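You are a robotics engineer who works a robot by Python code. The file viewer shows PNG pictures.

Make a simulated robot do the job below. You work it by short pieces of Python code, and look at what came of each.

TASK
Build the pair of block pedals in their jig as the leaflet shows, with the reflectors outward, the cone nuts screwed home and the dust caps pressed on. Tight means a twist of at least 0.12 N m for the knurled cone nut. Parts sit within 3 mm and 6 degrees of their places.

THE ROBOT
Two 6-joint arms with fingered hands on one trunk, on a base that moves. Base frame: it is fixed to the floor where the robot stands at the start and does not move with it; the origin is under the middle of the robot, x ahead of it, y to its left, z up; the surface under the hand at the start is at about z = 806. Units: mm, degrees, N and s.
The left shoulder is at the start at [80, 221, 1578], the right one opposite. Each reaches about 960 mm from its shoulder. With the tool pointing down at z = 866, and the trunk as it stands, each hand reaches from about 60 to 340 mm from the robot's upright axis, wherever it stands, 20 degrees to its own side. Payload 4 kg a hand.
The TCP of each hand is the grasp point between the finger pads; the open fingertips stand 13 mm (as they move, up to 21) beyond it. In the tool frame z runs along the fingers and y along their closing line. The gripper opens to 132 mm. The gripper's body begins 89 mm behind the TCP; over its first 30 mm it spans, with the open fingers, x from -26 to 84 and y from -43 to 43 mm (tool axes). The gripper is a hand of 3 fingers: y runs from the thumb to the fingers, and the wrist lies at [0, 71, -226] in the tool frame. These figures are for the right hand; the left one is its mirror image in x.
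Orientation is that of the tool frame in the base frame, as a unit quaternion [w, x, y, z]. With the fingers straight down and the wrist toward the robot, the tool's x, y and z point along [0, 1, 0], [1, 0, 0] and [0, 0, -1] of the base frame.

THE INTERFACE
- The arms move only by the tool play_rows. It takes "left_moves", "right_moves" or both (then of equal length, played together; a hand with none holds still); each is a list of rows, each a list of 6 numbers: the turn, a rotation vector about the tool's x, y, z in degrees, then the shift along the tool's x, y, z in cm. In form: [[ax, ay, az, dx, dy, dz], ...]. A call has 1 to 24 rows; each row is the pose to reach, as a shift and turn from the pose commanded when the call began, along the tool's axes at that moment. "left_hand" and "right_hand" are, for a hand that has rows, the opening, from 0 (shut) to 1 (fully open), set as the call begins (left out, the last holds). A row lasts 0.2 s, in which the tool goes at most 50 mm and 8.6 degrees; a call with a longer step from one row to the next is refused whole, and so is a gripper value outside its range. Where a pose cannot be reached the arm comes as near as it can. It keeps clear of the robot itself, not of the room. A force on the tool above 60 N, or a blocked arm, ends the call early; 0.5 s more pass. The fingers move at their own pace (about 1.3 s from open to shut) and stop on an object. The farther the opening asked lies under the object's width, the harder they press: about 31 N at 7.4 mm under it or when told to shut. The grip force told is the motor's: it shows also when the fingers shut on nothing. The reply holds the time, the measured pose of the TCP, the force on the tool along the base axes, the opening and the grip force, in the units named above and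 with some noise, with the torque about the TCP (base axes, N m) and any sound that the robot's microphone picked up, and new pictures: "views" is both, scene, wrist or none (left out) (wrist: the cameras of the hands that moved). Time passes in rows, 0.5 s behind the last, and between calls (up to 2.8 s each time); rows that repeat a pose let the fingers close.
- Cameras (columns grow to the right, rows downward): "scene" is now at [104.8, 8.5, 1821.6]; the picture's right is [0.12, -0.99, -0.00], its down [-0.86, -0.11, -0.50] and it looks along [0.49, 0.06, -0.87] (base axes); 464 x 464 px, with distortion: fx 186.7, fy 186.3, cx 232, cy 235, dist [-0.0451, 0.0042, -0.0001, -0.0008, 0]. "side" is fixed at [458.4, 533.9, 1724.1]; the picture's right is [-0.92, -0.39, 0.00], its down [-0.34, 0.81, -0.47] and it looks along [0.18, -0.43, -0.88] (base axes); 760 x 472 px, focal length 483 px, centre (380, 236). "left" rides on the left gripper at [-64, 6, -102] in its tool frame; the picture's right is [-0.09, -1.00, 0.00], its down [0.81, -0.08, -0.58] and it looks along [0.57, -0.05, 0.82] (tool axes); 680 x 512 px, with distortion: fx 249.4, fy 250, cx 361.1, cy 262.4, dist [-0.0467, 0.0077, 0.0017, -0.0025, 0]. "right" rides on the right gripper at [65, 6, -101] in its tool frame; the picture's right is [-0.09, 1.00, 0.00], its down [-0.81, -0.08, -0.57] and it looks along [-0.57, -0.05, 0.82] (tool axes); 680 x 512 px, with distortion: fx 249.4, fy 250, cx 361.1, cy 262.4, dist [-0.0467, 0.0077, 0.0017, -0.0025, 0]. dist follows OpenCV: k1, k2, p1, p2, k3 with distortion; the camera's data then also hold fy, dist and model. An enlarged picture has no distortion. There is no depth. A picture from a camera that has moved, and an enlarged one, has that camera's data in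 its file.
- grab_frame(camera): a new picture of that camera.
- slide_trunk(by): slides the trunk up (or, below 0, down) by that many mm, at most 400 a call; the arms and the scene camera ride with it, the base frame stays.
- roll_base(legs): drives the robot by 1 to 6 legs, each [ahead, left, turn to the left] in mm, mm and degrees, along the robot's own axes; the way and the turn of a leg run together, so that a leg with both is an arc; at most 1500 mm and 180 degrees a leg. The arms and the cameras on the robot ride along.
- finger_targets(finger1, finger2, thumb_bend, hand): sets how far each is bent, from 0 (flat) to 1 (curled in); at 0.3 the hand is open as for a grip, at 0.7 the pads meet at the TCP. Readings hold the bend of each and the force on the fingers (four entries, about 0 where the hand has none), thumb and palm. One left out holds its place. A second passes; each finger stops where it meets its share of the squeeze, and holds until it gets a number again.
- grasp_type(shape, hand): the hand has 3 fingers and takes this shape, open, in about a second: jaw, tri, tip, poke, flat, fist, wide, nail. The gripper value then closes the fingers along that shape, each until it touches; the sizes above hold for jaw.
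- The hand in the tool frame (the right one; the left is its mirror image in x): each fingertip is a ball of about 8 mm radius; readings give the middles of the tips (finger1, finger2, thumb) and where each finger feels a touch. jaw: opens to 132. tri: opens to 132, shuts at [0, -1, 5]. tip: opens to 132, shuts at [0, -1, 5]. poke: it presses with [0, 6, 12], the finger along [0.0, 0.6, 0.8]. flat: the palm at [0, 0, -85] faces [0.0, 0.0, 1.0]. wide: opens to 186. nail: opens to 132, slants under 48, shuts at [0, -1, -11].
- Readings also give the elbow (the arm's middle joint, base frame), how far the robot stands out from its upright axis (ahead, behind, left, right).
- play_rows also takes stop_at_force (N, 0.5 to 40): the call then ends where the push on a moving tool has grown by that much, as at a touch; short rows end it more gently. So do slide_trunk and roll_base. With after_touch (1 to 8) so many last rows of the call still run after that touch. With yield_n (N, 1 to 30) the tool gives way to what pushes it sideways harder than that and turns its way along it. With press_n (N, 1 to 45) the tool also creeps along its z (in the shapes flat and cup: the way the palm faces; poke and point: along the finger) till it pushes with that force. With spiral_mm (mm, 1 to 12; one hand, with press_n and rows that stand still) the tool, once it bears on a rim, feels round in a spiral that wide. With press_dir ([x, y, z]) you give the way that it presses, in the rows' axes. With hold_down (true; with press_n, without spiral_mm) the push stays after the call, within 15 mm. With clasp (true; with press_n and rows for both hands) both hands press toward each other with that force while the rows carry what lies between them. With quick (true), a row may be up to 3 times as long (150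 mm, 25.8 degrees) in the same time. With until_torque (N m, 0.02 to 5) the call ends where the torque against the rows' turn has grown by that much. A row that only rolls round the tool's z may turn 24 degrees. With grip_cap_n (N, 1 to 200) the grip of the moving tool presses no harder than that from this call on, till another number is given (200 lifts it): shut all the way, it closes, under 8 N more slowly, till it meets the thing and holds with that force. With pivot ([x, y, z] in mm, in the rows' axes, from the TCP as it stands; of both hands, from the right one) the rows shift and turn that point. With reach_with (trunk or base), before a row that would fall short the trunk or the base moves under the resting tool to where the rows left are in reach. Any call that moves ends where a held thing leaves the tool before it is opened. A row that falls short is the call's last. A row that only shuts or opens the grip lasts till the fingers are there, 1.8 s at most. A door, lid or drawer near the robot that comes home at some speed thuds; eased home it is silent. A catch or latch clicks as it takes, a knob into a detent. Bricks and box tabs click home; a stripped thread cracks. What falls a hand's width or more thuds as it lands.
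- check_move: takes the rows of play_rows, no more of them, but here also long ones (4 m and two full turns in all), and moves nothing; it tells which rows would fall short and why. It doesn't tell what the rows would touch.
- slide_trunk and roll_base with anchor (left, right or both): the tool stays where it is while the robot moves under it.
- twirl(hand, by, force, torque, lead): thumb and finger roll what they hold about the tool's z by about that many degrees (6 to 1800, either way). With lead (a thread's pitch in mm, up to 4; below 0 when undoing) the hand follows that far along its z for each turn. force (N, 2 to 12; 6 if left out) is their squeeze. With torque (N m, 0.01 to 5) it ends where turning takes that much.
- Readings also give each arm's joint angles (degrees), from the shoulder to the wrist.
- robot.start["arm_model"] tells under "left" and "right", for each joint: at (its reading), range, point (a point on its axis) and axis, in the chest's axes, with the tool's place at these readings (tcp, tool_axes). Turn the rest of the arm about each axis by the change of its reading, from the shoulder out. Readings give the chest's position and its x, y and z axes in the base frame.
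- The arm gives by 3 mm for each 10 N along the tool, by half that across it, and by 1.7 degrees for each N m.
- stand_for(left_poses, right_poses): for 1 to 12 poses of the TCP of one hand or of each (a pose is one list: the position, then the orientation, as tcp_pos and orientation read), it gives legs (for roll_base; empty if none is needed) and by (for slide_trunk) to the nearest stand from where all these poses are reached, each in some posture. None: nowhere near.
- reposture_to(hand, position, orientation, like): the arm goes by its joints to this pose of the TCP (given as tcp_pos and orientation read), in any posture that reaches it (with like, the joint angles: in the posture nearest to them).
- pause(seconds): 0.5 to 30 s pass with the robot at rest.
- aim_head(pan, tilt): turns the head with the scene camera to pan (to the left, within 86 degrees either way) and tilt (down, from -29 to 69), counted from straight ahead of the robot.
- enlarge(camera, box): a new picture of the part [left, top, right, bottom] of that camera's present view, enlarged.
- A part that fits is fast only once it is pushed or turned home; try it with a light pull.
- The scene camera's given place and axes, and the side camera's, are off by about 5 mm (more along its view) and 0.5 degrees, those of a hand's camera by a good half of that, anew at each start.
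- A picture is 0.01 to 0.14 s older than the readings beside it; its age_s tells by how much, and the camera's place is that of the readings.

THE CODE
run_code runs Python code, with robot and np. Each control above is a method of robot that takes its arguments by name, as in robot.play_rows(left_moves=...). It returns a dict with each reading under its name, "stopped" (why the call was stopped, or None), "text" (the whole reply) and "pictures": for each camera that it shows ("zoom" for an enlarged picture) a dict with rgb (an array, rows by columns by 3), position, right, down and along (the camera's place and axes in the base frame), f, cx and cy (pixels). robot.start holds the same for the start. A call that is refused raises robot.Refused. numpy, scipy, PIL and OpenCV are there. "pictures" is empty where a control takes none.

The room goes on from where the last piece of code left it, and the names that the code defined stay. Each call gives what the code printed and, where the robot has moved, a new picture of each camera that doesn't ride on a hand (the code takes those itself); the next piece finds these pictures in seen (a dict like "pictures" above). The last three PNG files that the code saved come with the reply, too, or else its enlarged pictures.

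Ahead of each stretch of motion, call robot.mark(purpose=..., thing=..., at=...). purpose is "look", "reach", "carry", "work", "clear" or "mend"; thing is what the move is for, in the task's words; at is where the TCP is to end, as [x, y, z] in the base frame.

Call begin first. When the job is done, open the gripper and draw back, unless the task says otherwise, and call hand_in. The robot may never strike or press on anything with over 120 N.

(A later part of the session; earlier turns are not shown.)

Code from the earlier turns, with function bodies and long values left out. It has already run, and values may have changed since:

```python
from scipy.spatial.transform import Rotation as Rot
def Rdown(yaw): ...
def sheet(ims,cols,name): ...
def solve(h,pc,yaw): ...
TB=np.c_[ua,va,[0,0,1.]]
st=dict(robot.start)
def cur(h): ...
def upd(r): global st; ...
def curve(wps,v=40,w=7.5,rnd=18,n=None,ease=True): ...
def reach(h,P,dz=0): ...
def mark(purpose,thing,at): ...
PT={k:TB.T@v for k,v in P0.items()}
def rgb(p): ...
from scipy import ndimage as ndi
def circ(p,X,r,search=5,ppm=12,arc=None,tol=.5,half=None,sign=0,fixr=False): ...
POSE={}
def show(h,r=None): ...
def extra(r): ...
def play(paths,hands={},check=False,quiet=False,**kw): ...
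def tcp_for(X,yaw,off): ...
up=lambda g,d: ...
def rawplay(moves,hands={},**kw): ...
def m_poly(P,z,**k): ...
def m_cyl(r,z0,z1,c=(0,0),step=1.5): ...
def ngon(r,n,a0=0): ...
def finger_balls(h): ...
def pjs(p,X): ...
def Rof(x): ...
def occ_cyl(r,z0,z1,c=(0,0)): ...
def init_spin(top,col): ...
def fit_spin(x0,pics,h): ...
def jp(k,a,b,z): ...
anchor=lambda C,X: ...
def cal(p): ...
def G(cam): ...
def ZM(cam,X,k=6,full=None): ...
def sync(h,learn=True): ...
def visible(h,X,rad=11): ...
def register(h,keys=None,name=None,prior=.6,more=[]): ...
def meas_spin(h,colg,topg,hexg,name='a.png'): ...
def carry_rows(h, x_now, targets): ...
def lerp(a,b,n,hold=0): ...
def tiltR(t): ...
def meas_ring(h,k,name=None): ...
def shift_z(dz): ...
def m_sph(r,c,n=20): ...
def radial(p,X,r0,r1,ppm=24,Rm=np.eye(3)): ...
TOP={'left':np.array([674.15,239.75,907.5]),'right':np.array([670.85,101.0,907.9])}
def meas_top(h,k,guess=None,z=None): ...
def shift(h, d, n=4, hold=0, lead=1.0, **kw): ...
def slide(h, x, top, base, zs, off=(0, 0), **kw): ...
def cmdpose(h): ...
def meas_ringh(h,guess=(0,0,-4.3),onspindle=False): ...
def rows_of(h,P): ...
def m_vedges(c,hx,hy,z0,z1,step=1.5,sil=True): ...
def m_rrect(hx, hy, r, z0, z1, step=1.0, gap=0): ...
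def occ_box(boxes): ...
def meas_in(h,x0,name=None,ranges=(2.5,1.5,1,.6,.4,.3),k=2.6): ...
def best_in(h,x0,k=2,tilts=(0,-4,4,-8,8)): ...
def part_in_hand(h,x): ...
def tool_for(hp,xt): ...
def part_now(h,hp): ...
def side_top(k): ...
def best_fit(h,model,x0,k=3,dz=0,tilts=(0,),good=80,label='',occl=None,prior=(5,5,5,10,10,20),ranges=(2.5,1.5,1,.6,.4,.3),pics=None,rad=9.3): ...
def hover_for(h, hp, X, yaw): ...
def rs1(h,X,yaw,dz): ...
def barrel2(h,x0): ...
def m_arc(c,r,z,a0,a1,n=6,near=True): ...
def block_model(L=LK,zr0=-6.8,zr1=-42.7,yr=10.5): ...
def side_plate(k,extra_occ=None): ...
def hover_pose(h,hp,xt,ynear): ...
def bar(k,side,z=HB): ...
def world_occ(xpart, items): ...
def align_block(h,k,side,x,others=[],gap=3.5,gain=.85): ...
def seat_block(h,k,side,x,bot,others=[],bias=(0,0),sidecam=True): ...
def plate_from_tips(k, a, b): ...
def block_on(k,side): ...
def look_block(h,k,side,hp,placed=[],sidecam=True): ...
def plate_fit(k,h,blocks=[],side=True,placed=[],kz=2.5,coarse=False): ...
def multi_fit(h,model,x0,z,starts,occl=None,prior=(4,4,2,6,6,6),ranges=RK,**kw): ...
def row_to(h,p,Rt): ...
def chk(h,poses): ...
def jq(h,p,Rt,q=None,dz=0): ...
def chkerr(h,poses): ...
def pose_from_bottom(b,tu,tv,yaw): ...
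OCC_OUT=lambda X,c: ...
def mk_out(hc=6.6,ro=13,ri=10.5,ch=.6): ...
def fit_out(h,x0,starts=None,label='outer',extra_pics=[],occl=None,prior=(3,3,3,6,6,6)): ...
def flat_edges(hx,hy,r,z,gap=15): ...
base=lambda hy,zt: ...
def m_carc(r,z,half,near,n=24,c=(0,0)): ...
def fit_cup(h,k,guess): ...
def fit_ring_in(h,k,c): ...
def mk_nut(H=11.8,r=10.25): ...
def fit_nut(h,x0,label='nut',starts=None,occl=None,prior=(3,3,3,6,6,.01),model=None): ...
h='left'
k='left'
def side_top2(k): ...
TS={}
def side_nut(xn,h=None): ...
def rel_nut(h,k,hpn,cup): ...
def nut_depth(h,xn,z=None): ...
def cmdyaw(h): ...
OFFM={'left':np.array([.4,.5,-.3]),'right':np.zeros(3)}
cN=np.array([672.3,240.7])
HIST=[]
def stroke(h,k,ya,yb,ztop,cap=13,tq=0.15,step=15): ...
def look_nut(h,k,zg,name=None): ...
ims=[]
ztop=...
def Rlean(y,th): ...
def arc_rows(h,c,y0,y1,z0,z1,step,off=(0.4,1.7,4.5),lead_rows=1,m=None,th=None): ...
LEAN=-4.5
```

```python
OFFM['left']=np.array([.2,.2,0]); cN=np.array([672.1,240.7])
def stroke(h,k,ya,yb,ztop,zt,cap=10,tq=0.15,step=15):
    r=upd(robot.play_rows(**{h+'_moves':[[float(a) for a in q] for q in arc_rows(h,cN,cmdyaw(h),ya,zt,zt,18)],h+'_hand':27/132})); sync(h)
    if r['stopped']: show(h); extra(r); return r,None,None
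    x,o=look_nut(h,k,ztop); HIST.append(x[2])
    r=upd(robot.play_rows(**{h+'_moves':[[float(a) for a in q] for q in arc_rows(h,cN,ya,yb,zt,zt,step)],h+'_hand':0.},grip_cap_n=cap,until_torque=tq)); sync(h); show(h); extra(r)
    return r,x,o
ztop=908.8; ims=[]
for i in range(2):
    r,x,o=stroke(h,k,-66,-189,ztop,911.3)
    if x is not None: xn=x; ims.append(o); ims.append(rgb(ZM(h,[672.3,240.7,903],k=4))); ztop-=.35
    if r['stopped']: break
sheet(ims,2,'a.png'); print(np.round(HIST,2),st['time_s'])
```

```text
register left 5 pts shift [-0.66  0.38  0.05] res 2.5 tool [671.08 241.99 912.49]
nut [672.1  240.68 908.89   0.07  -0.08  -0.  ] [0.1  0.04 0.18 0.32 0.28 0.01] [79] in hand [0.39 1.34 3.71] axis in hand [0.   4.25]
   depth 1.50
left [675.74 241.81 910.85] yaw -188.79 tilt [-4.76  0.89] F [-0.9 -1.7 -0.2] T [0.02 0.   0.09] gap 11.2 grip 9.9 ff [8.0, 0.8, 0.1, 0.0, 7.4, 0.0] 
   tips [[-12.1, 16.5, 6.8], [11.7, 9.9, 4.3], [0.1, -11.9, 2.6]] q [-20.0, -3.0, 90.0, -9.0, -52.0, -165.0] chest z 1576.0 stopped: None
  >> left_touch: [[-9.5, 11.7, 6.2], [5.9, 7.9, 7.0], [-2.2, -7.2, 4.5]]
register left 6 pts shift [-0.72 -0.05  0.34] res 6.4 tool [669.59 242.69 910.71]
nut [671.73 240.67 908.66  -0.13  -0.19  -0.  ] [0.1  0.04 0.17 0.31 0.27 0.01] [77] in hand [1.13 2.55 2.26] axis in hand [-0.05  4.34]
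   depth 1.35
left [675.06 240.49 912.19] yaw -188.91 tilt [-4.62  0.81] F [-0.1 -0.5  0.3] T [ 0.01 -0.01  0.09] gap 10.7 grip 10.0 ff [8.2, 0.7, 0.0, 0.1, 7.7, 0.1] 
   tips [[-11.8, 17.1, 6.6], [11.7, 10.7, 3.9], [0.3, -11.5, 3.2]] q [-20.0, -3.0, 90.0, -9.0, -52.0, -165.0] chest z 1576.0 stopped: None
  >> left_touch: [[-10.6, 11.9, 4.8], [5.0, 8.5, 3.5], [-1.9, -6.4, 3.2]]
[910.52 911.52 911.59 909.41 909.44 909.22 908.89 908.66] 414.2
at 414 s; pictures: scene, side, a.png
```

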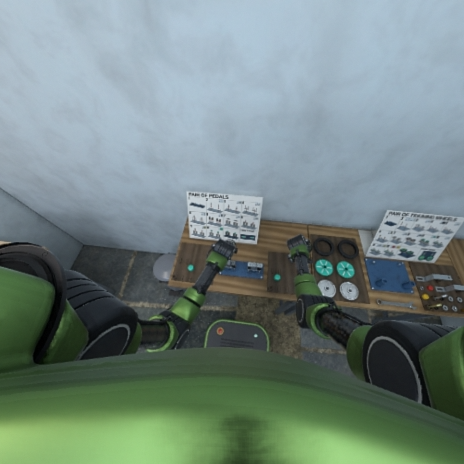

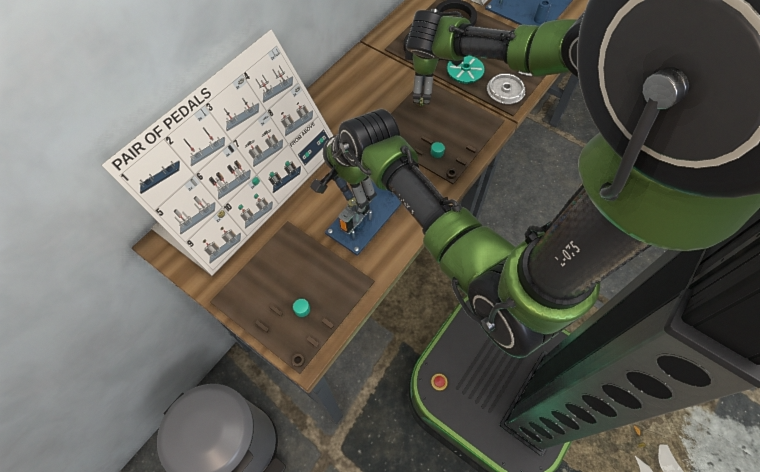

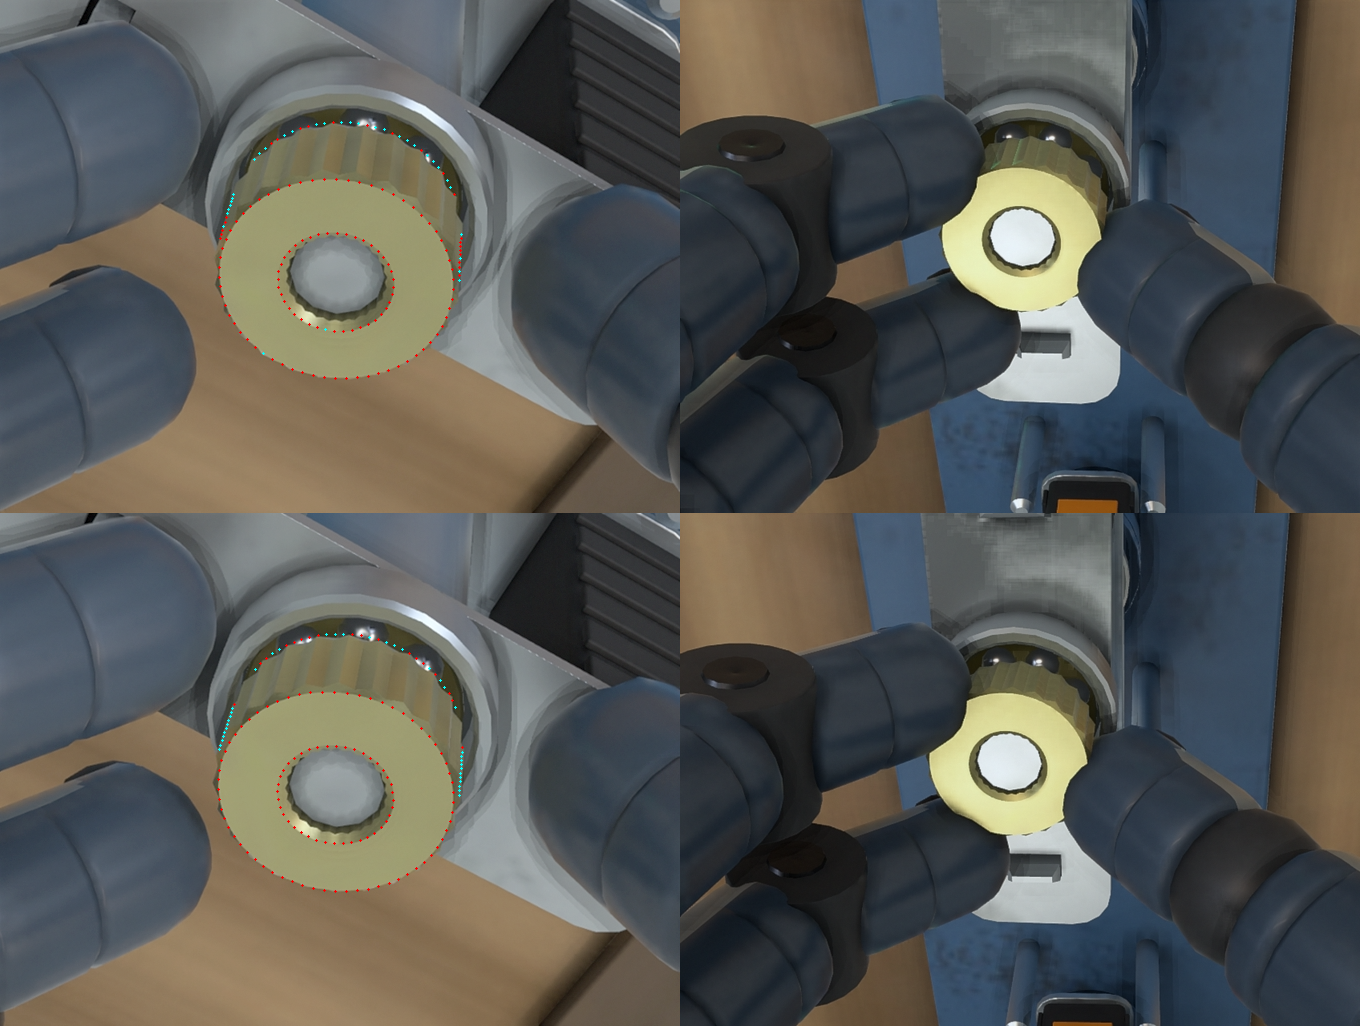

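```python
def knurl_phase(h,x,z=None):
    z=z or ZM(h,x[:3]-[0,0,3]); pc=cal(z); Rn=Rof(x); a=np.radians(np.arange(0,360,.5)); f=np.log(ndi.gaussian_filter(np.asarray(z['rgb'],float)[...,1],.8)+20); cam=pc['position']-x[:3]; a0=np.arctan2(cam[1],cam[0]); out=[]
    for rr,zz_,sel in((4.3,-.6,np.cos(a-a0)>.3),(10.2,-9.6,np.cos(a-a0)>.6)):
        u=pjs(pc,np.c_[rr*np.cos(a),rr*np.sin(a),np.full(len(a),zz_)]@Rn.T+x[:3]); v=ndi.map_coordinates(f,[u[:,1],u[:,0]],order=1); v=v-ndi.gaussian_filter1d(v,20,mode='wrap')
        sp={n:(v*sel*np.exp(-1j*n*a)).sum()/sel.sum() for n in range(14,32)}; n=max(sp,key=lambda n:abs(sp[n])); out.append((n,round(abs(sp[n]),3),round(float(-np.degrees(np.angle(sp[n]))/n%(360/n)),1)))
    return out
zt=911.3
r=upd(robot.play_rows(**{h+'_moves':[[float(a) for a in q] for q in arc_rows(h,cN,cmdyaw(h),-120,zt,zt,18)],h+'_hand':27/132})); sync(h)
xn,o1=look_nut(h,k,908.7); print(knurl_phase(h,xn))
r=rawplay({h:arc_rows(h,cN,-120,-175,zt,zt,5)},hands={h:0},grip_cap_n=22,until_torque=0.16)
print([G(h) and None][0], [robot.grab_frame(camera='left').get('left_wrist_torque') for i in range(4)])
sheet([o1,rgb(ZM(h,[672.3,240.7,903],k=4))],2,'a.png')
```

```text
register left 2 pts shift [ 0.33 -0.09  0.07] res 5.1 tool [672.15 242.89 910.49]
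nut [671.76 240.95 909.44   0.08   0.09   0.  ] [0.09 0.07 0.18 0.28 0.3  0.01] [81] in hand [0.63 1.79 1.2 ] axis in hand [0.28 4.51]
   depth 1.35
[(24, np.float64(0.036), 2.1), (26, np.float64(0.046), 12.0)]
left [672.88 241.38 909.76] yaw -132.04 tilt [-3.29 -3.56] F [-1.2  0.1 -0.8] T [-0.08  0.02  0.07] gap 11.7 grip 21.8 ff [10.6, 13.6, 0.0, 0.0, 21.4, 0.0] 
   tips [[-12.0, 10.7, 5.2], [11.4, 11.6, 4.8], [0.1, -14.9, 2.5]] q [-26.0, 2.0, 85.0, -34.0, -78.0, -101.0] chest z 1576.0 stopped: stopped in row 6 (left hand): the torque grew by the amount asked; the commanded pose is now the measured one
  >> left_touch: [[-8.1, 8.2, 7.0], [6.6, 10.5, 8.1], [0.4, -7.1, 4.4]]
  >> stopped in row 6 (left hand): the torque grew by the amount asked; the commanded pose is now the measured one
None [None, None, None, None]
at 419 s; pictures: scene, side, a.png
```

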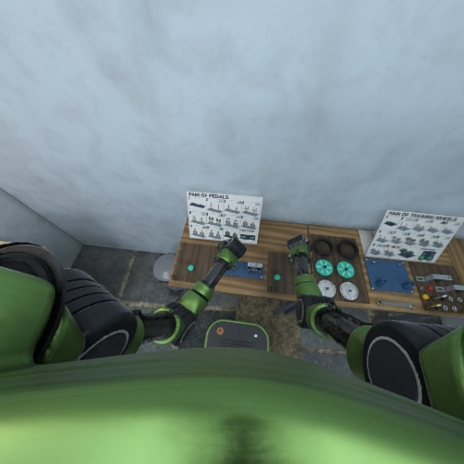

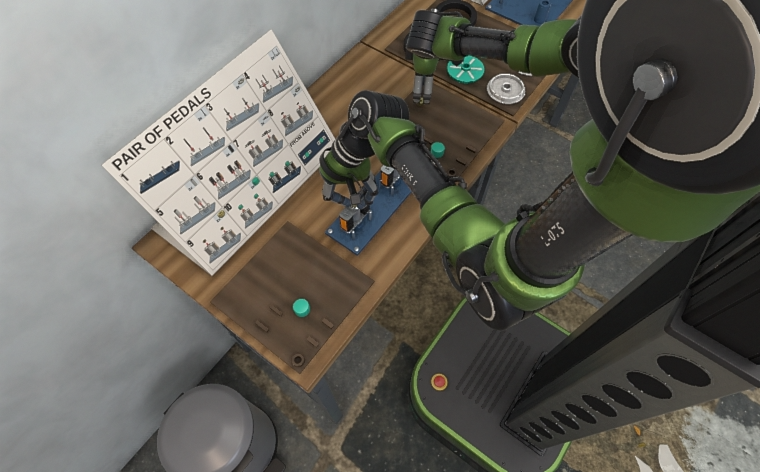

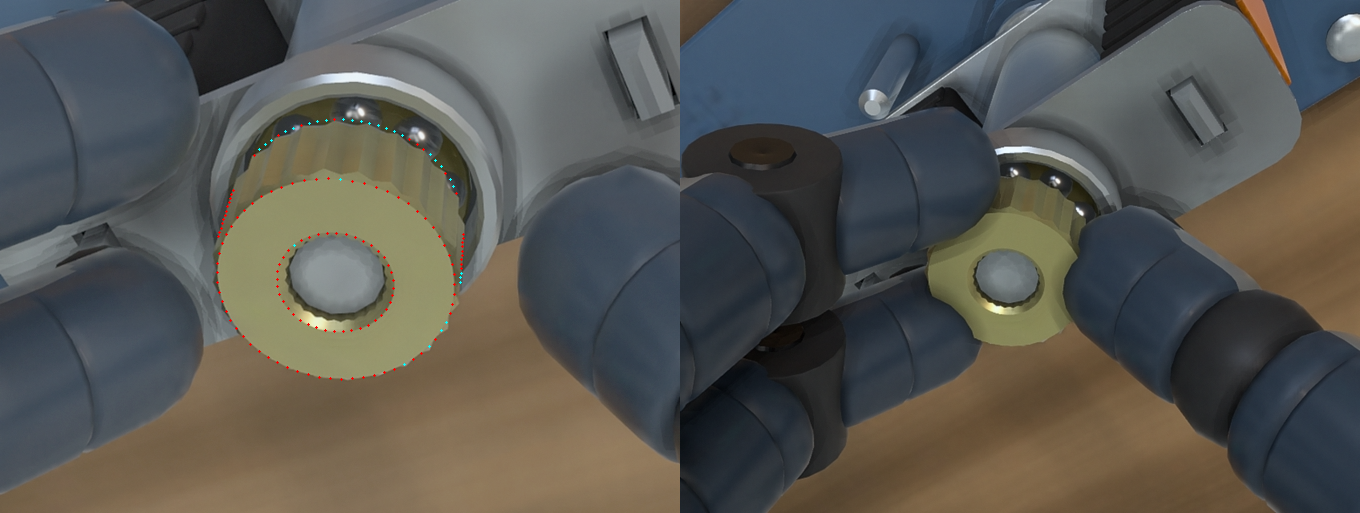

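```python
y=cmdyaw(h)
rows=arc_rows(h,cN,y,y-9,zt,zt,3,lead_rows=0); 
p0,R0=cmdpose(h); piv=R0.T@(np.r_[cN,p0[2]-4.5]-p0)
def twist_rows(h,deg,n,hold=1):
    p0,R0=cmdpose(h); c=p0+R0@np.array([.4,1.7,4.5]); out=[]
    for a in np.r_[np.linspace(0,deg,n+1)[1:],[deg]*hold]:
        dR=Rot.from_euler('z',-a,degrees=True).as_matrix(); out.append(np.r_[Rot.from_matrix(R0.T@dR@R0).as_rotvec(degrees=True),R0.T@(c+dR@(p0-c)-p0)/10])
    return out
r=rawplay({h:twist_rows(h,9,3,hold=1)})
x_,o=look_nut(h,k,908.9); print(knurl_phase(h,x_)); sheet([o],1,'a.png')
```

```text
left [672.73 242.31 910.82] yaw -140.53 tilt [-3.76 -3.05] F [ 1.4 -1.   0.4] T [-0.07 -0.01  0.24] gap 11.7 grip 21.6 ff [9.4, 17.5, 0.1, 0.1, 22.7, 0.1] 
   tips [[-12.0, 10.7, 5.2], [11.4, 11.6, 4.8], [0.1, -14.9, 2.5]] q [-25.0, 0.0, 86.0, -33.0, -73.0, -109.0] chest z 1576.0 stopped: None
  >> left_touch: [[-8.7, 7.4, 5.3], [7.4, 10.1, 8.2], [0.9, -8.5, 4.2]]
register left 1 pts shift [-0.45 -0.63  0.02] res 0.2 tool [672.29 241.69 910.84]
nut [671.01 239.67 908.67  -0.61  -0.93  -0.  ] [0.1  0.14 0.27 0.4  0.67 0.01] [82] in hand [0.75 2.07 2.34] axis in hand [-1.1   5.16]
   depth 1.45
[(24, np.float64(0.04), 6.7), (20, np.float64(0.1), 10.7)]
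at 421 s; pictures: scene, side, a.png
```

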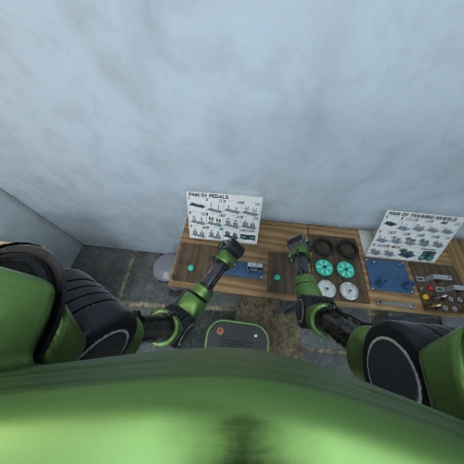

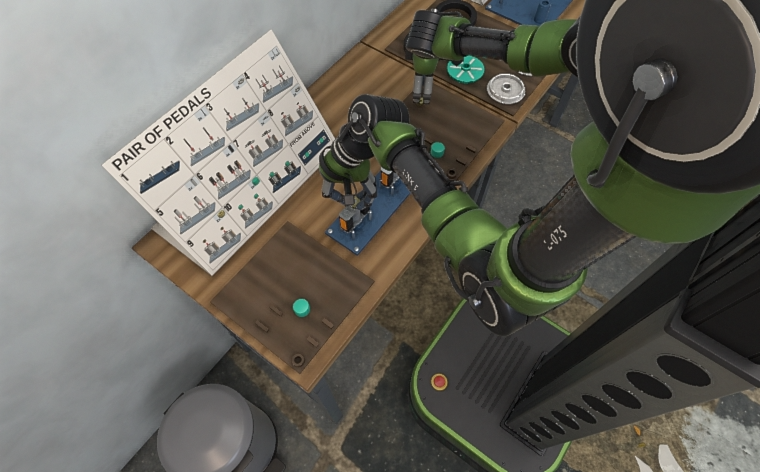

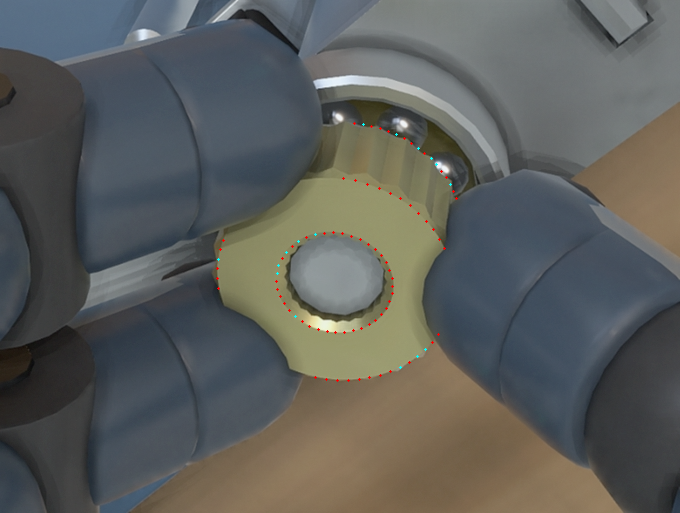

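```python
XN={'left':x_}
mark('clear','cone nut on left pedal',cur('left'))
r=rawplay({'left':[np.zeros(6)]},hands={'left':46/132})
mark('reach','cone nut for right pedal (right hand), dust cap (left hand)',[758.1,-134.2,820.8])
r=upd(robot.grasp_type(shape='tip',hand='right')); extra(r); sync('right'); sync('left')
xnr,o2=fit_nut('right',[758.1,-134.2,818.1,0,0,0],model=mk_nut(12.5))
L0=cur('left'); R0=cur('right')
gR=tcp_for(xnr[:3],120,[-.3,1.8,0]); gR[2]=821.3; gL=np.array([641.2,454.2,846,-130.])
PL=curve([L0,up(L0,22),[660,320,925,-136],gL+[2,-12,16,0],gL],v=40,rnd=22)
PR=np.r_[[R0]*(len(PL)-5),curve([R0,up(gR,10),gR],n=5,rnd=5)]
print(len(PL),reach('right',PR),reach('left',PL))
r=play({'left':PL,'right':PR},hands={'right':36/132})
xnr,o2=fit_nut('right',xnr)
sheet([o2,rgb(ZM('left',PT['Lcap'],k=3.5)),rgb(ZM('side',[672,241,885])),rgb(ZM('side',[671,101,885]))],2,'a.png')
```

```text
left [672.46 242.95 910.72] yaw -141.00 tilt [-3.82 -3.04] F [0.5 0.  1. ] T [0.01 0.01 0.  ] gap 45.6 grip 0.0 ff [0.0, 0.1, 0.0, 0.1, 0.0, 0.0] 
   tips [[-11.0, 30.7, 5.0], [12.2, 30.4, 4.7], [-0.2, -32.0, 3.8]] q [-25.0, 0.0, 86.0, -33.0, -73.0, -109.0] chest z 1576.0 stopped: None
  >> left_mean force: [0.59, -0.4, -0.32]
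  >> right_mean force: [-0.02, 0.15, 0.1]
nut [ 759.14 -134.65  817.98    0.27   -0.12   -0.  ] [0.09 0.04 0.2  0.25 0.29 0.01] [78] in hand [-2.21 -1.32 28.37] axis in hand [ 0.38 -0.08]
8 54/2 54/2 54/2 52/2 50/2 47/2 45/2 44/2 40/4 42/4 44/4 48/4 53/4 56/5 55/5 54/5
left [642.34 452.89 845.61] yaw -130.14 tilt [0.08 0.09] F [ 0.5 -0.2  0.2] T [-0.01  0.01 -0.01] gap 45.6 grip 0.0 ff [0.0, 0.0, 0.1, 0.0, 0.1, 0.1] 
   tips [[-11.0, 30.7, 5.0], [12.2, 30.4, 4.7], [-0.2, -32.0, 3.8]] q [5.0, -8.0, 82.0, -36.0, -50.0, -117.0] chest z 1576.0 stopped: None
   miss [ 1.14 -1.31 -0.39 -0.14]
right [ 759.72 -135.01  821.48] yaw 119.80 tilt [-0.15  0.07] F [ 0.4 -0.2 -0.3] T [ 0.01  0.01 -0.05] gap 36.1 grip 0.0 ff [0.0, 0.1, 0.1, 0.1, 0.0, 0.0] 
   tips [[12.2, 25.7, 5.8], [-12.2, 25.2, 5.1], [0.4, -27.5, 4.1]] q [0.0, 17.0, 48.0, -45.0, -51.0, -96.0] chest z 1576.0 stopped: None
   miss [-0.06  1.35  0.18 -0.2 ]
nut [ 759.32 -133.79  817.9    -0.32   -0.81   -0.  ] [0.1  0.05 0.2  0.32 0.34 0.01] [68] in hand [-0.26  1.25  3.58] axis in hand [0.65 0.82]
at 426 s; pictures: scene, side, a.png
```

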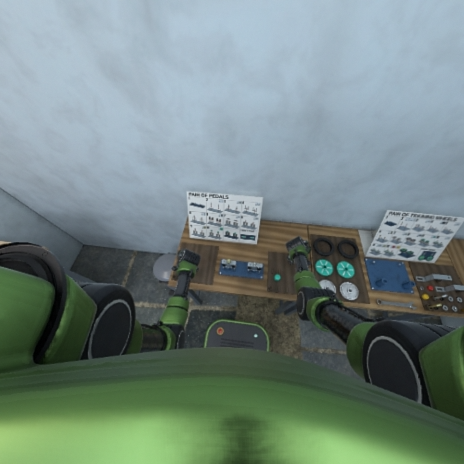

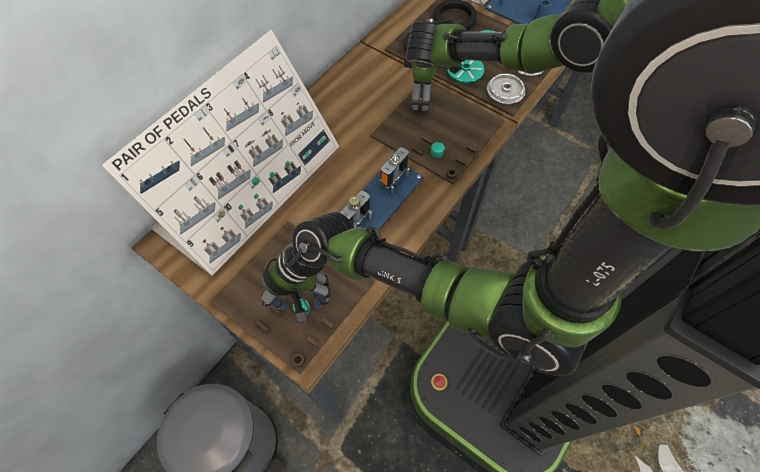

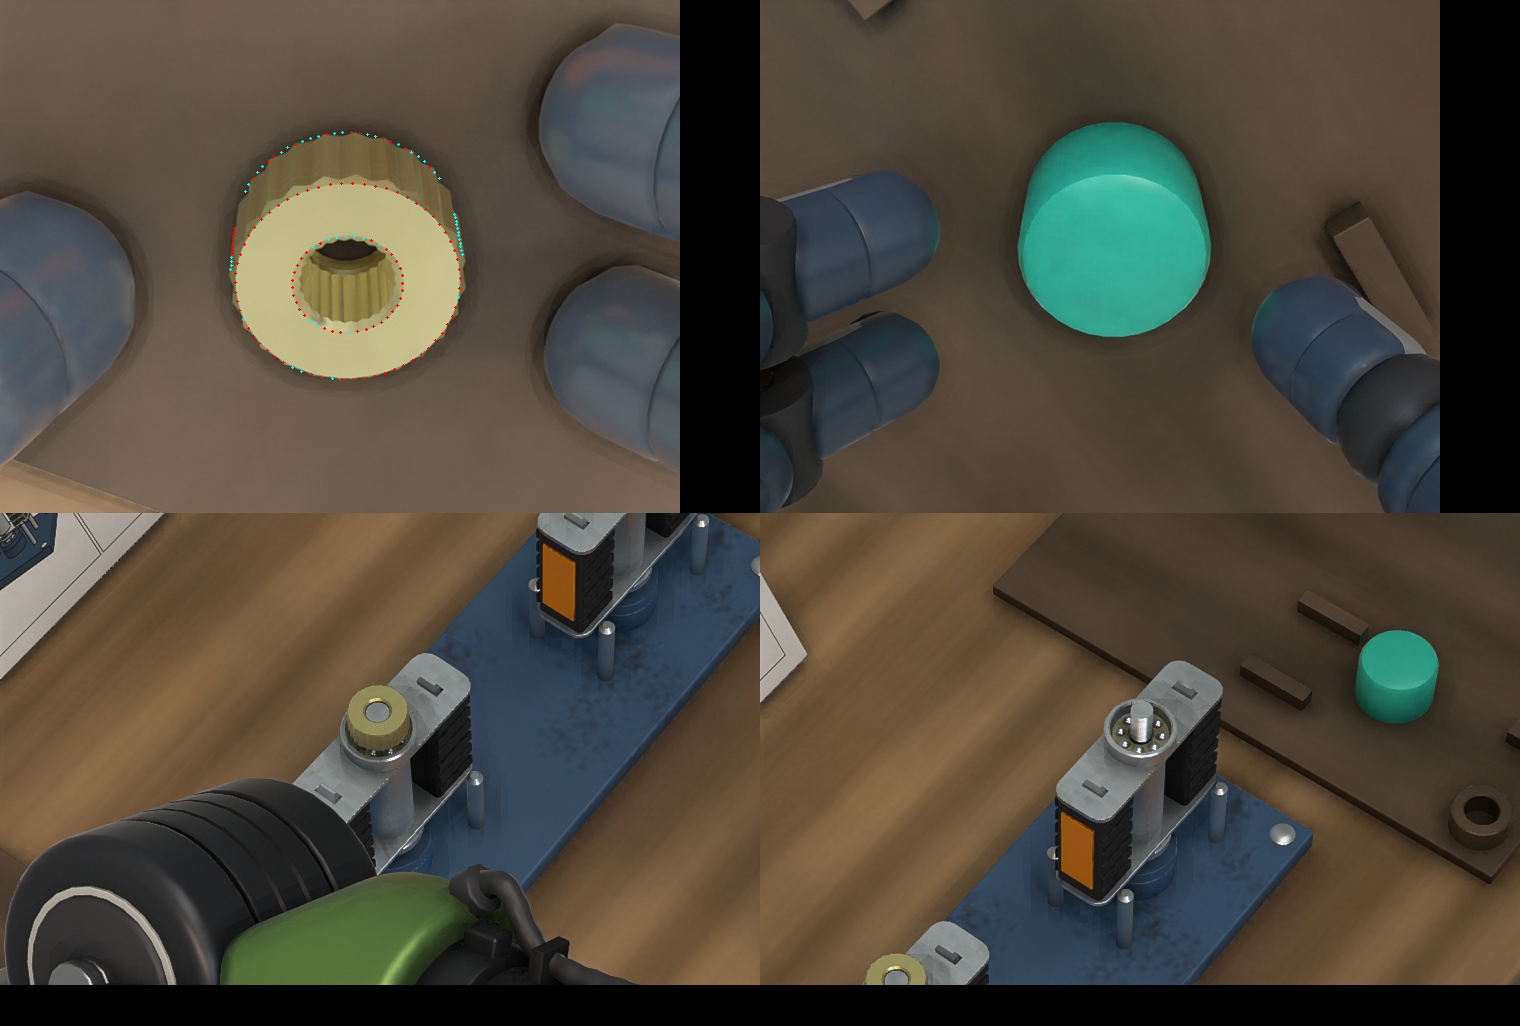

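```python
h='right'; k='right'; Rm=POSE[h][1]
row=np.r_[0,0,0,Rm.T@np.array([0,0,-1.0])/10]
r=rawplay({h:[row]*4},hands={h:0},grip_cap_n=7.5)
xn,o1=fit_nut(h,xnr); TS[k],ov=side_top2(k); sheet([o1,ov],2,'a.png')
```

```text
right [ 759.88 -135.24  821.05] yaw 119.79 tilt [-0.08  0.02] F [ 0.1 -1.   1.8] T [-0.02 -0.   -0.01] gap 10.2 grip 7.4 ff [1.0, 1.2, 0.1, 0.0, 4.3, 0.0] 
   tips [[12.0, 13.6, 5.9], [-11.6, 14.0, 5.5], [0.0, -14.6, 4.3]] q [0.0, 17.0, 48.0, -45.0, -51.0, -96.0] chest z 1576.0 stopped: None
  >> left_mean force: [-0.02, 0.06, -0.39]
  >> right_mean force: [0.05, -0.23, 1.89]
  >> right_touch: [[6.2, 7.2, 6.3], [-7.8, 9.0, 6.4], [0.2, -11.7, 8.9]]
nut [ 759.09 -133.32  817.53    0.47   -0.42   -0.  ] [0.12 0.07 0.26 0.42 0.49 0.01] [74] in hand [-0.27  2.06  3.53] axis in hand [ 0.65 -0.14]
side top right [671.21 100.67 907.6 ] 3.950627614768019
at 427 s; pictures: scene, side, a.png
```

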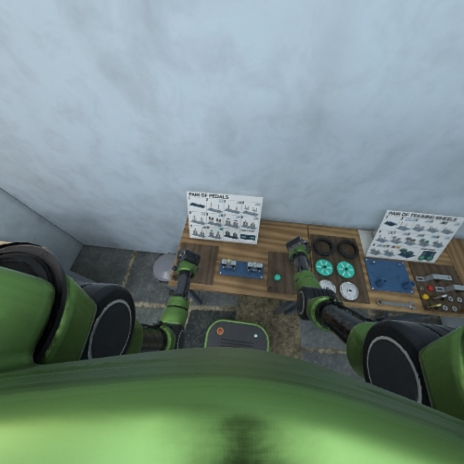

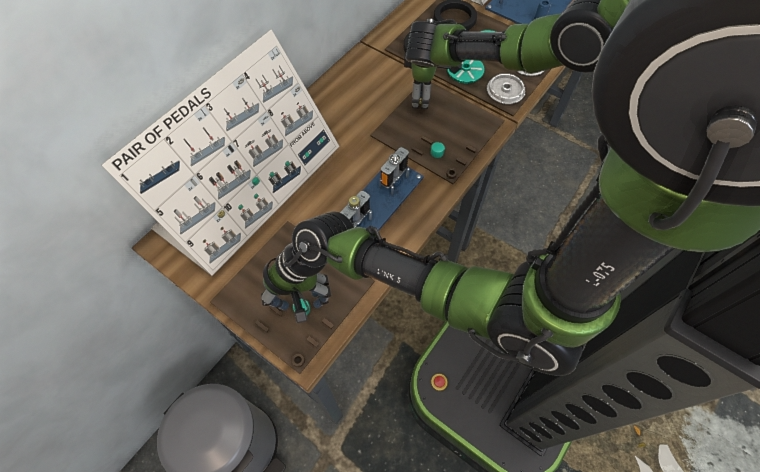

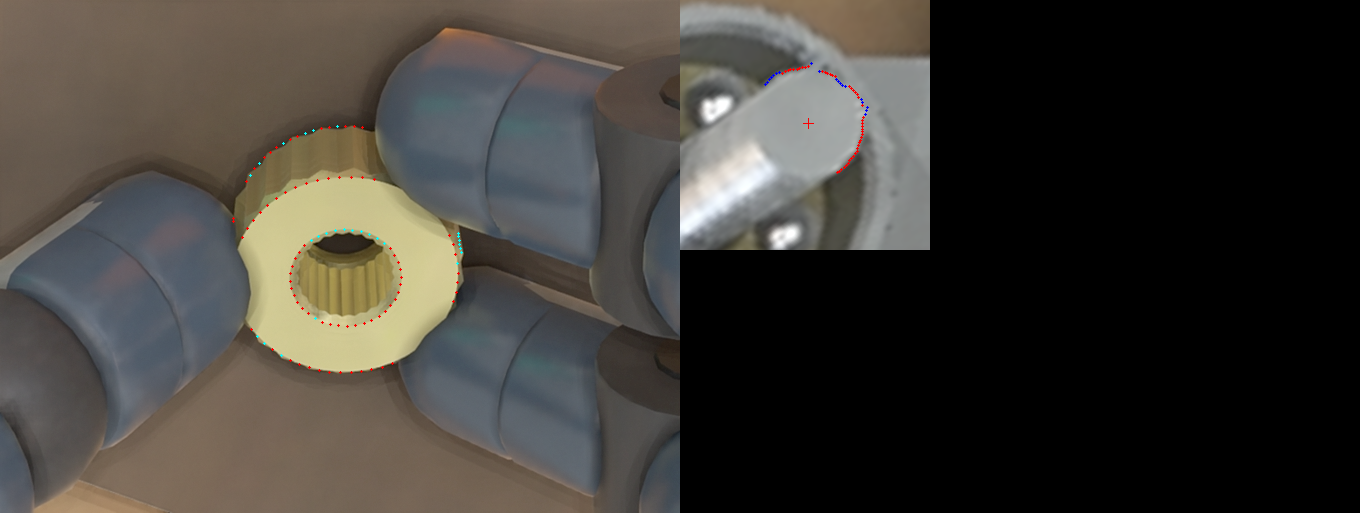

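```python
hpn=part_in_hand(h,xn); Rm=POSE[h][1]
mark('carry','cone nut onto right spindle',[671.2,100.7,915])
r=rawplay({h:[np.r_[0,0,0,Rm.T@[0,0,z/10]] for z in(.8,3,9,16)]},hands={h:0},grip_cap_n=9)
xn,o1=fit_nut(h,np.r_[part_now(h,hpn)[:5],0]); sheet([o1],1,'a.png')
```

```text
right [ 758.91 -135.    837.09] yaw 119.92 tilt [-0.13 -0.12] F [-0.5  0.5  0.1] T [ 0.01  0.01 -0.01] gap 11.8 grip 9.0 ff [3.7, 3.6, 0.1, 0.1, 7.5, 0.0] 
   tips [[11.9, 13.4, 4.9], [-12.0, 12.7, 4.7], [0.2, -13.9, 3.1]] q [0.0, 15.0, 54.0, -43.0, -54.0, -99.0] chest z 1576.0 stopped: None
  >> right_touch: [[6.4, 8.0, 4.8], [-6.9, 8.6, 4.4], [-0.1, -6.9, 3.8]]
nut [ 757.7  -132.27  834.6    -1.56   -1.93    0.  ] [0.14 0.07 0.28 0.47 0.55 0.01] [74] in hand [-0.32  2.97  2.49] axis in hand [1.07 2.27]
at 429 s; pictures: scene, side, a.png
```

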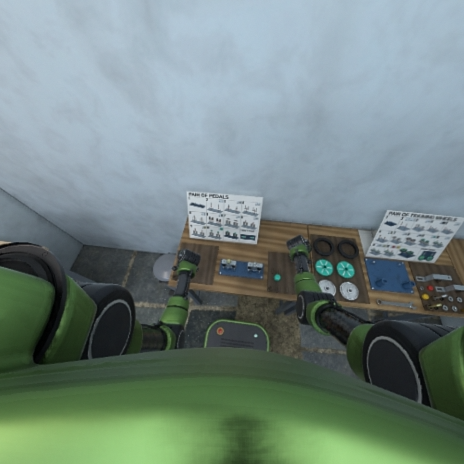

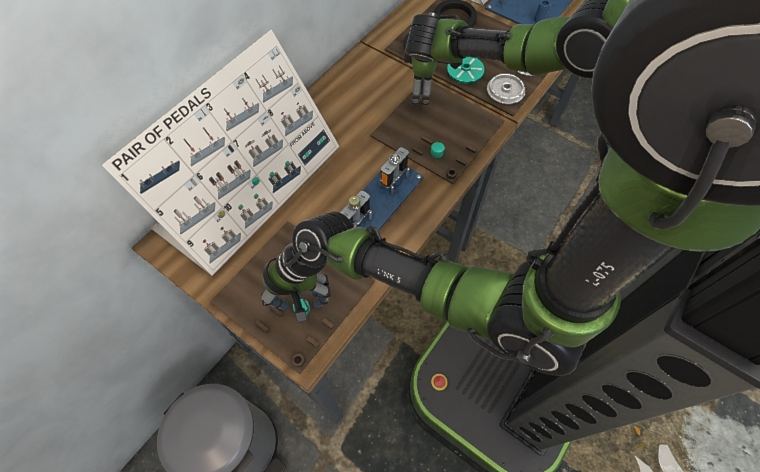

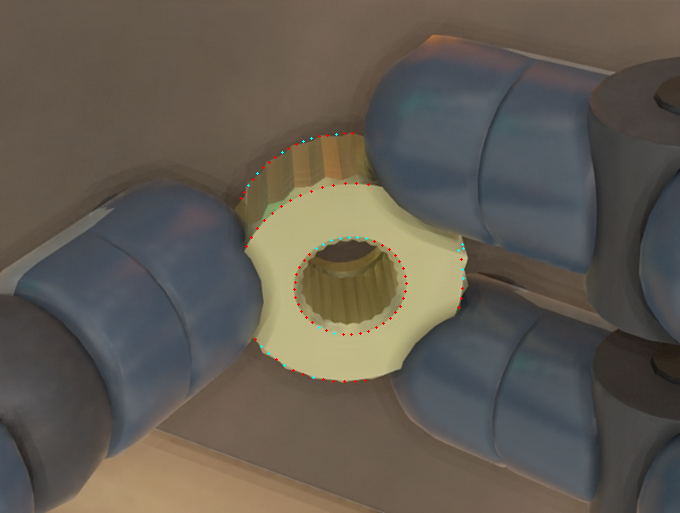

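```python
hpn=part_in_hand(h,xn); R0=cur(h); t=np.array([671.2,100.75,907.6]); TOP[k]=t
g,tl=hover_for(h,hpn,[t[0],t[1],927],182); print(g,tl)
P=curve([R0,R0+[-3,6,25,2],[700,10,934,160],g+[2,-8,3,-4],g],v=40,rnd=25)
TILT={h:tl}; r=play({h:P}); TILT={}; MISS={h:cur(h)[:3]-P[-1][:3]}
xn=rel_nut(h,k,hpn,[671.3,101,890.6])
```

```text
[674.28 100.59 929.38 182.  ] (np.float64(-2.231621830789857), np.float64(-1.1492357805468385))
right [674.46 100.8  930.34] yaw 181.94 tilt [-2.47 -1.19] F [-0.5 -0.9  0. ] T [ 0.01  0.01 -0.01] gap 11.8 grip 9.2 ff [3.8, 3.8, 0.0, 0.0, 7.4, 0.0] 
   tips [[11.9, 13.4, 4.9], [-12.0, 12.7, 4.7], [0.2, -13.9, 3.1]] q [-28.0, -2.0, 91.0, -20.0, -57.0, -149.0] chest z 1575.2 stopped: None
   miss [ 0.18  0.21  0.96 -0.06]
  >> right_touch: [[7.2, 7.8, 5.3], [-7.0, 9.2, 5.6], [-0.1, -7.2, 4.2]]
register right 5 pts shift [ 0.01  0.06 -0.85] res 1.8 tool [674.47 100.85 929.49]
nut [671.39 101.01 927.12  -0.25   0.02  -0.  ] [0.03 0.15 0.27 0.41 0.62 0.01] [80] in hand [-0.31  2.96  2.49] axis in hand [0.86 2.48]
bottom hand [671.38 100.96 915.12] side [671.98  99.84 915.12] cmd-pose [ 0.13  0.01 -0.09]
cup [671.55 100.78 890.6   -0.31   0.3  179.29] [68]
at 431 s; pictures: scene, side, a.png
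```

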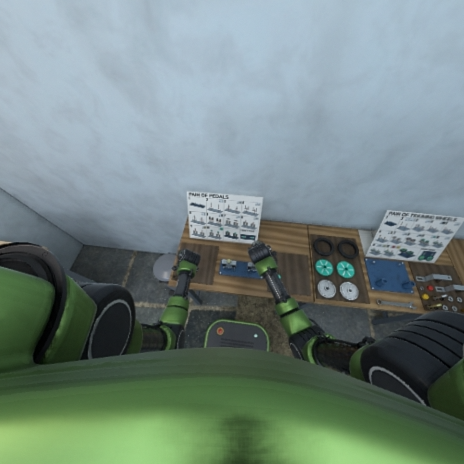

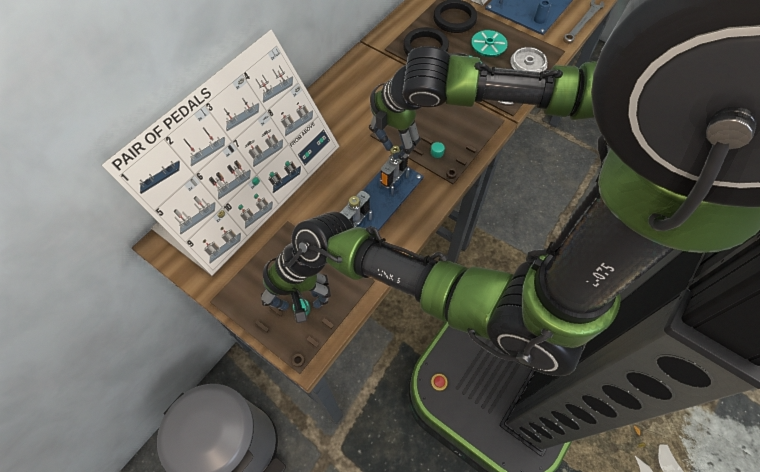

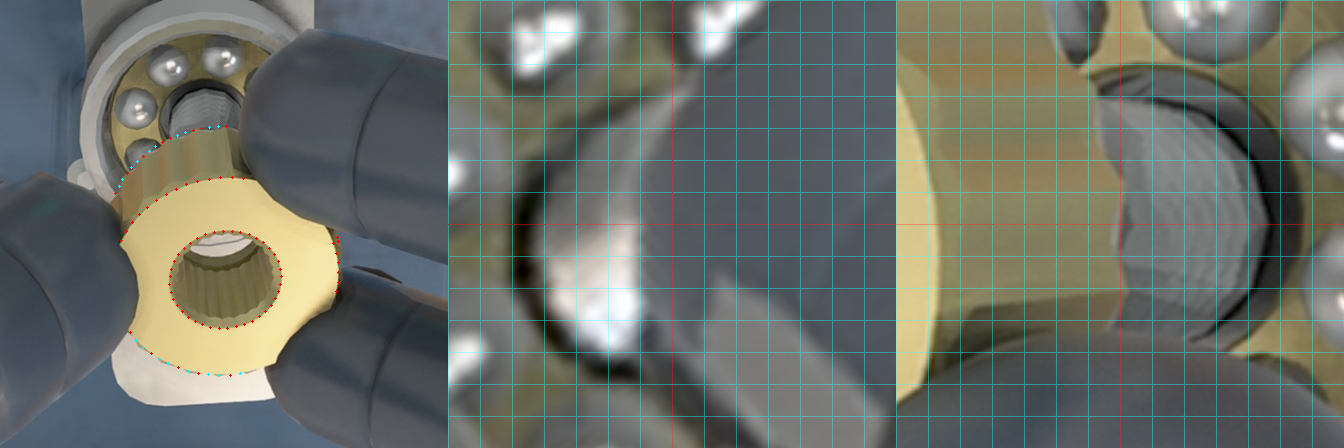

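```python
hpn=part_in_hand(h,xn)
r=upd(robot.slide_trunk(by=-17,stop_at_force=2)); sync('left'); sync('right'); show('right'); show('left'); extra(r)
xn=rel_nut(h,k,hpn,[671.3,101,890.6])
```

```text
right [673.66 101.09 914.85] yaw 181.95 tilt [-2.48 -1.18] F [-0.4  0.   0.1] T [0.01 0.01 0.02] gap 11.7 grip 8.6 ff [3.9, 4.0, 0.0, 0.1, 7.6, 0.0] 
   tips [[11.9, 13.4, 4.9], [-12.0, 12.7, 4.7], [0.2, -13.9, 3.1]] q [-28.0, -2.0, 91.0, -19.0, -57.0, -149.0] chest z 1560.6 stopped: the force on the tool changed by as much as was asked; the commanded pose is now the measured one
left [642.26 453.54 830.38] yaw -130.11 tilt [-0.06 -0.01] F [-0.4  0.3  0.5] T [ 0.01 -0.04 -0.02] gap 45.6 grip 0.0 ff [0.0, 0.0, 0.0, 0.0, 0.0, 0.0] 
   tips [[-11.0, 30.7, 5.0], [12.2, 30.4, 4.7], [-0.2, -32.0, 3.8]] q [5.0, -8.0, 82.0, -37.0, -50.0, -117.0] chest z 1560.6 stopped: the force on the tool changed by as much as was asked; the commanded pose is now the measured one
  >> right_touch: [[7.6, 7.4, 5.0], [-6.2, 9.4, 5.8], [-0.2, -7.2, 4.4]]
  >> stopped: the force on the tool changed by as much as was asked; the commanded pose is now the measured one
register right 5 pts shift [ 0.32  0.24 -0.04] res 0.8 tool [673.99 101.33 914.81]
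nut [670.9  101.45 912.54   0.4    0.28  -0.  ] [0.03 0.14 0.26 0.39 0.59 0.01] [87] in hand [-0.27  2.97  2.4 ] axis in hand [1.51 2.25]
bottom hand [670.85 101.53 900.54] side [671.4  100.61 900.54] cmd-pose [ 0.7  -0.79 -0.42]
cup [671.33 101.28 890.6   -0.45  -0.26 179.24] [71]
at 433 s; pictures: scene, side, a.png
```

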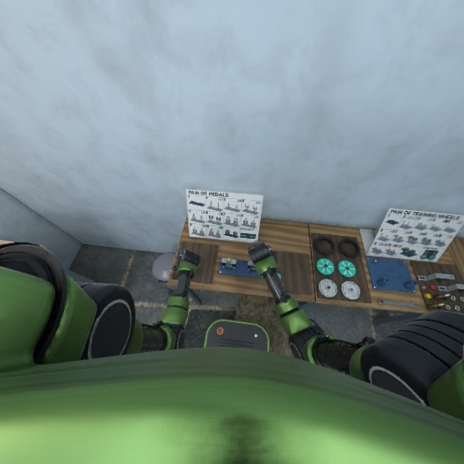

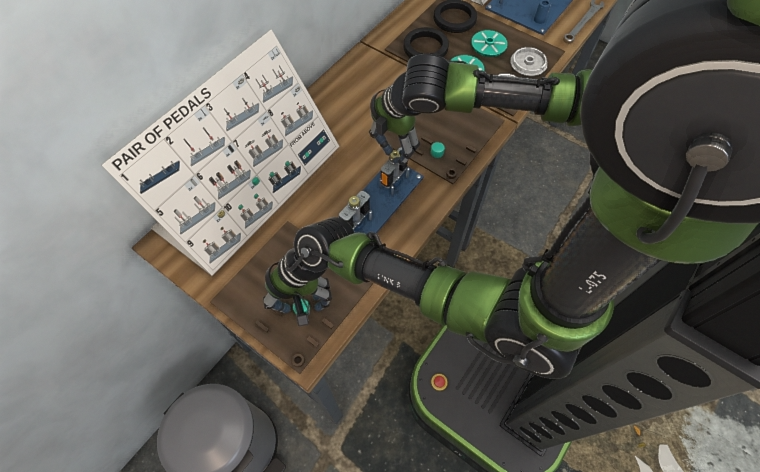

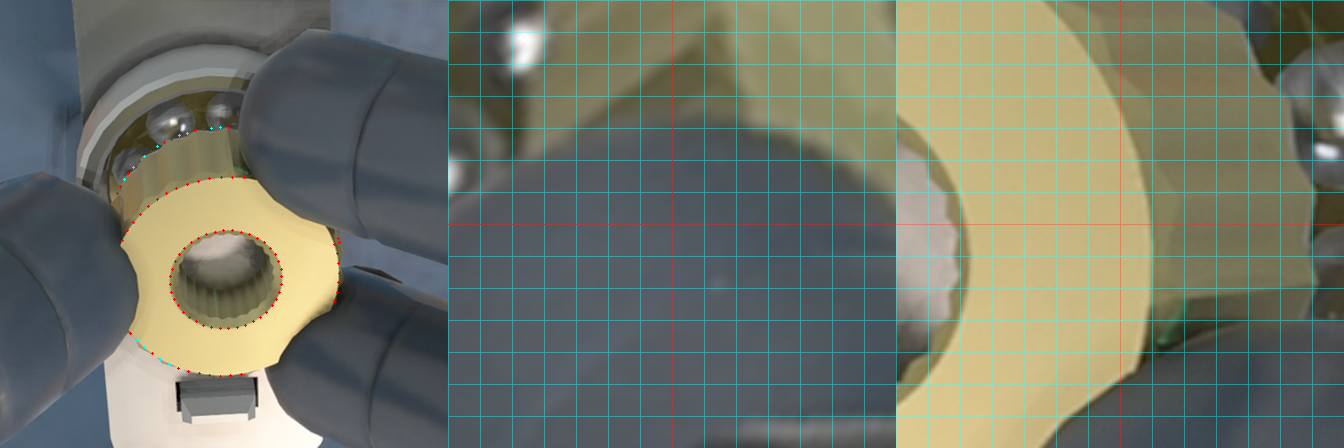

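```python
A_=TB.T@np.array(st['chest axes']).T; c_=TB.T@np.array(st['chest position'])
for y in(60,65,70,75,80,185,190,195,200): 
    q0=solve('right',A_.T@(np.array([671.2,100.7,913])-c_),y+.4)[0]
    print(y,jq('right',[671.2,100.7,914.5],Rlean(y,-2.4),q0)[0],jq('right',[671.2,100.7,912],Rlean(y,LEAN),q0)[0])
print(nut_depth(h,xn))
sheet([rgb(ZM('left',PT['Lcap'],k=3.5))],1,'a.png')
```

```text
60 [ -28.2   15.6   69.3  -21.2 -116.5  -36.3] [ -27.7   14.4   71.   -20.2 -115.   -36.4]
65 [ -28.8   15.1   70.1  -23.6 -115.   -41. ] [ -28.1   13.9   71.6  -22.4 -113.5  -41.1]
70 [ -29.3   14.5   70.9  -25.8 -113.3  -45.5] [ -28.6   13.4   72.3  -24.6 -111.9  -45.7]
75 [ -29.7   13.9   71.8  -27.9 -111.5  -50. ] [ -29.    12.9   73.1  -26.5 -110.1  -50.2]
80 [ -30.2   13.2   72.7  -29.7 -109.5  -54.4] [ -29.4   12.3   73.8  -28.3 -108.1  -54.7]
185 [ -26.9   -1.9   91.1  -15.8  -54.7 -153.3] [ -26.4   -0.7   89.8  -14.4  -56.3 -154.4]
190 [ -26.1   -2.2   91.4  -11.8  -53.4 -160.3] [ -25.7   -1.    90.   -10.7  -55.1 -161.1]
195 [ -25.3   -2.4   91.6   -7.5  -52.4 -167.5] [ -25.    -1.1   90.2   -6.8  -54.3 -168. ]
200 [ -24.4   -2.5   91.7   -3.1  -51.9 -174.8] [ -24.3   -1.2   90.3   -2.8  -53.8 -175.1]
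5.749999999999968
at 433 s; pictures: a.png
```

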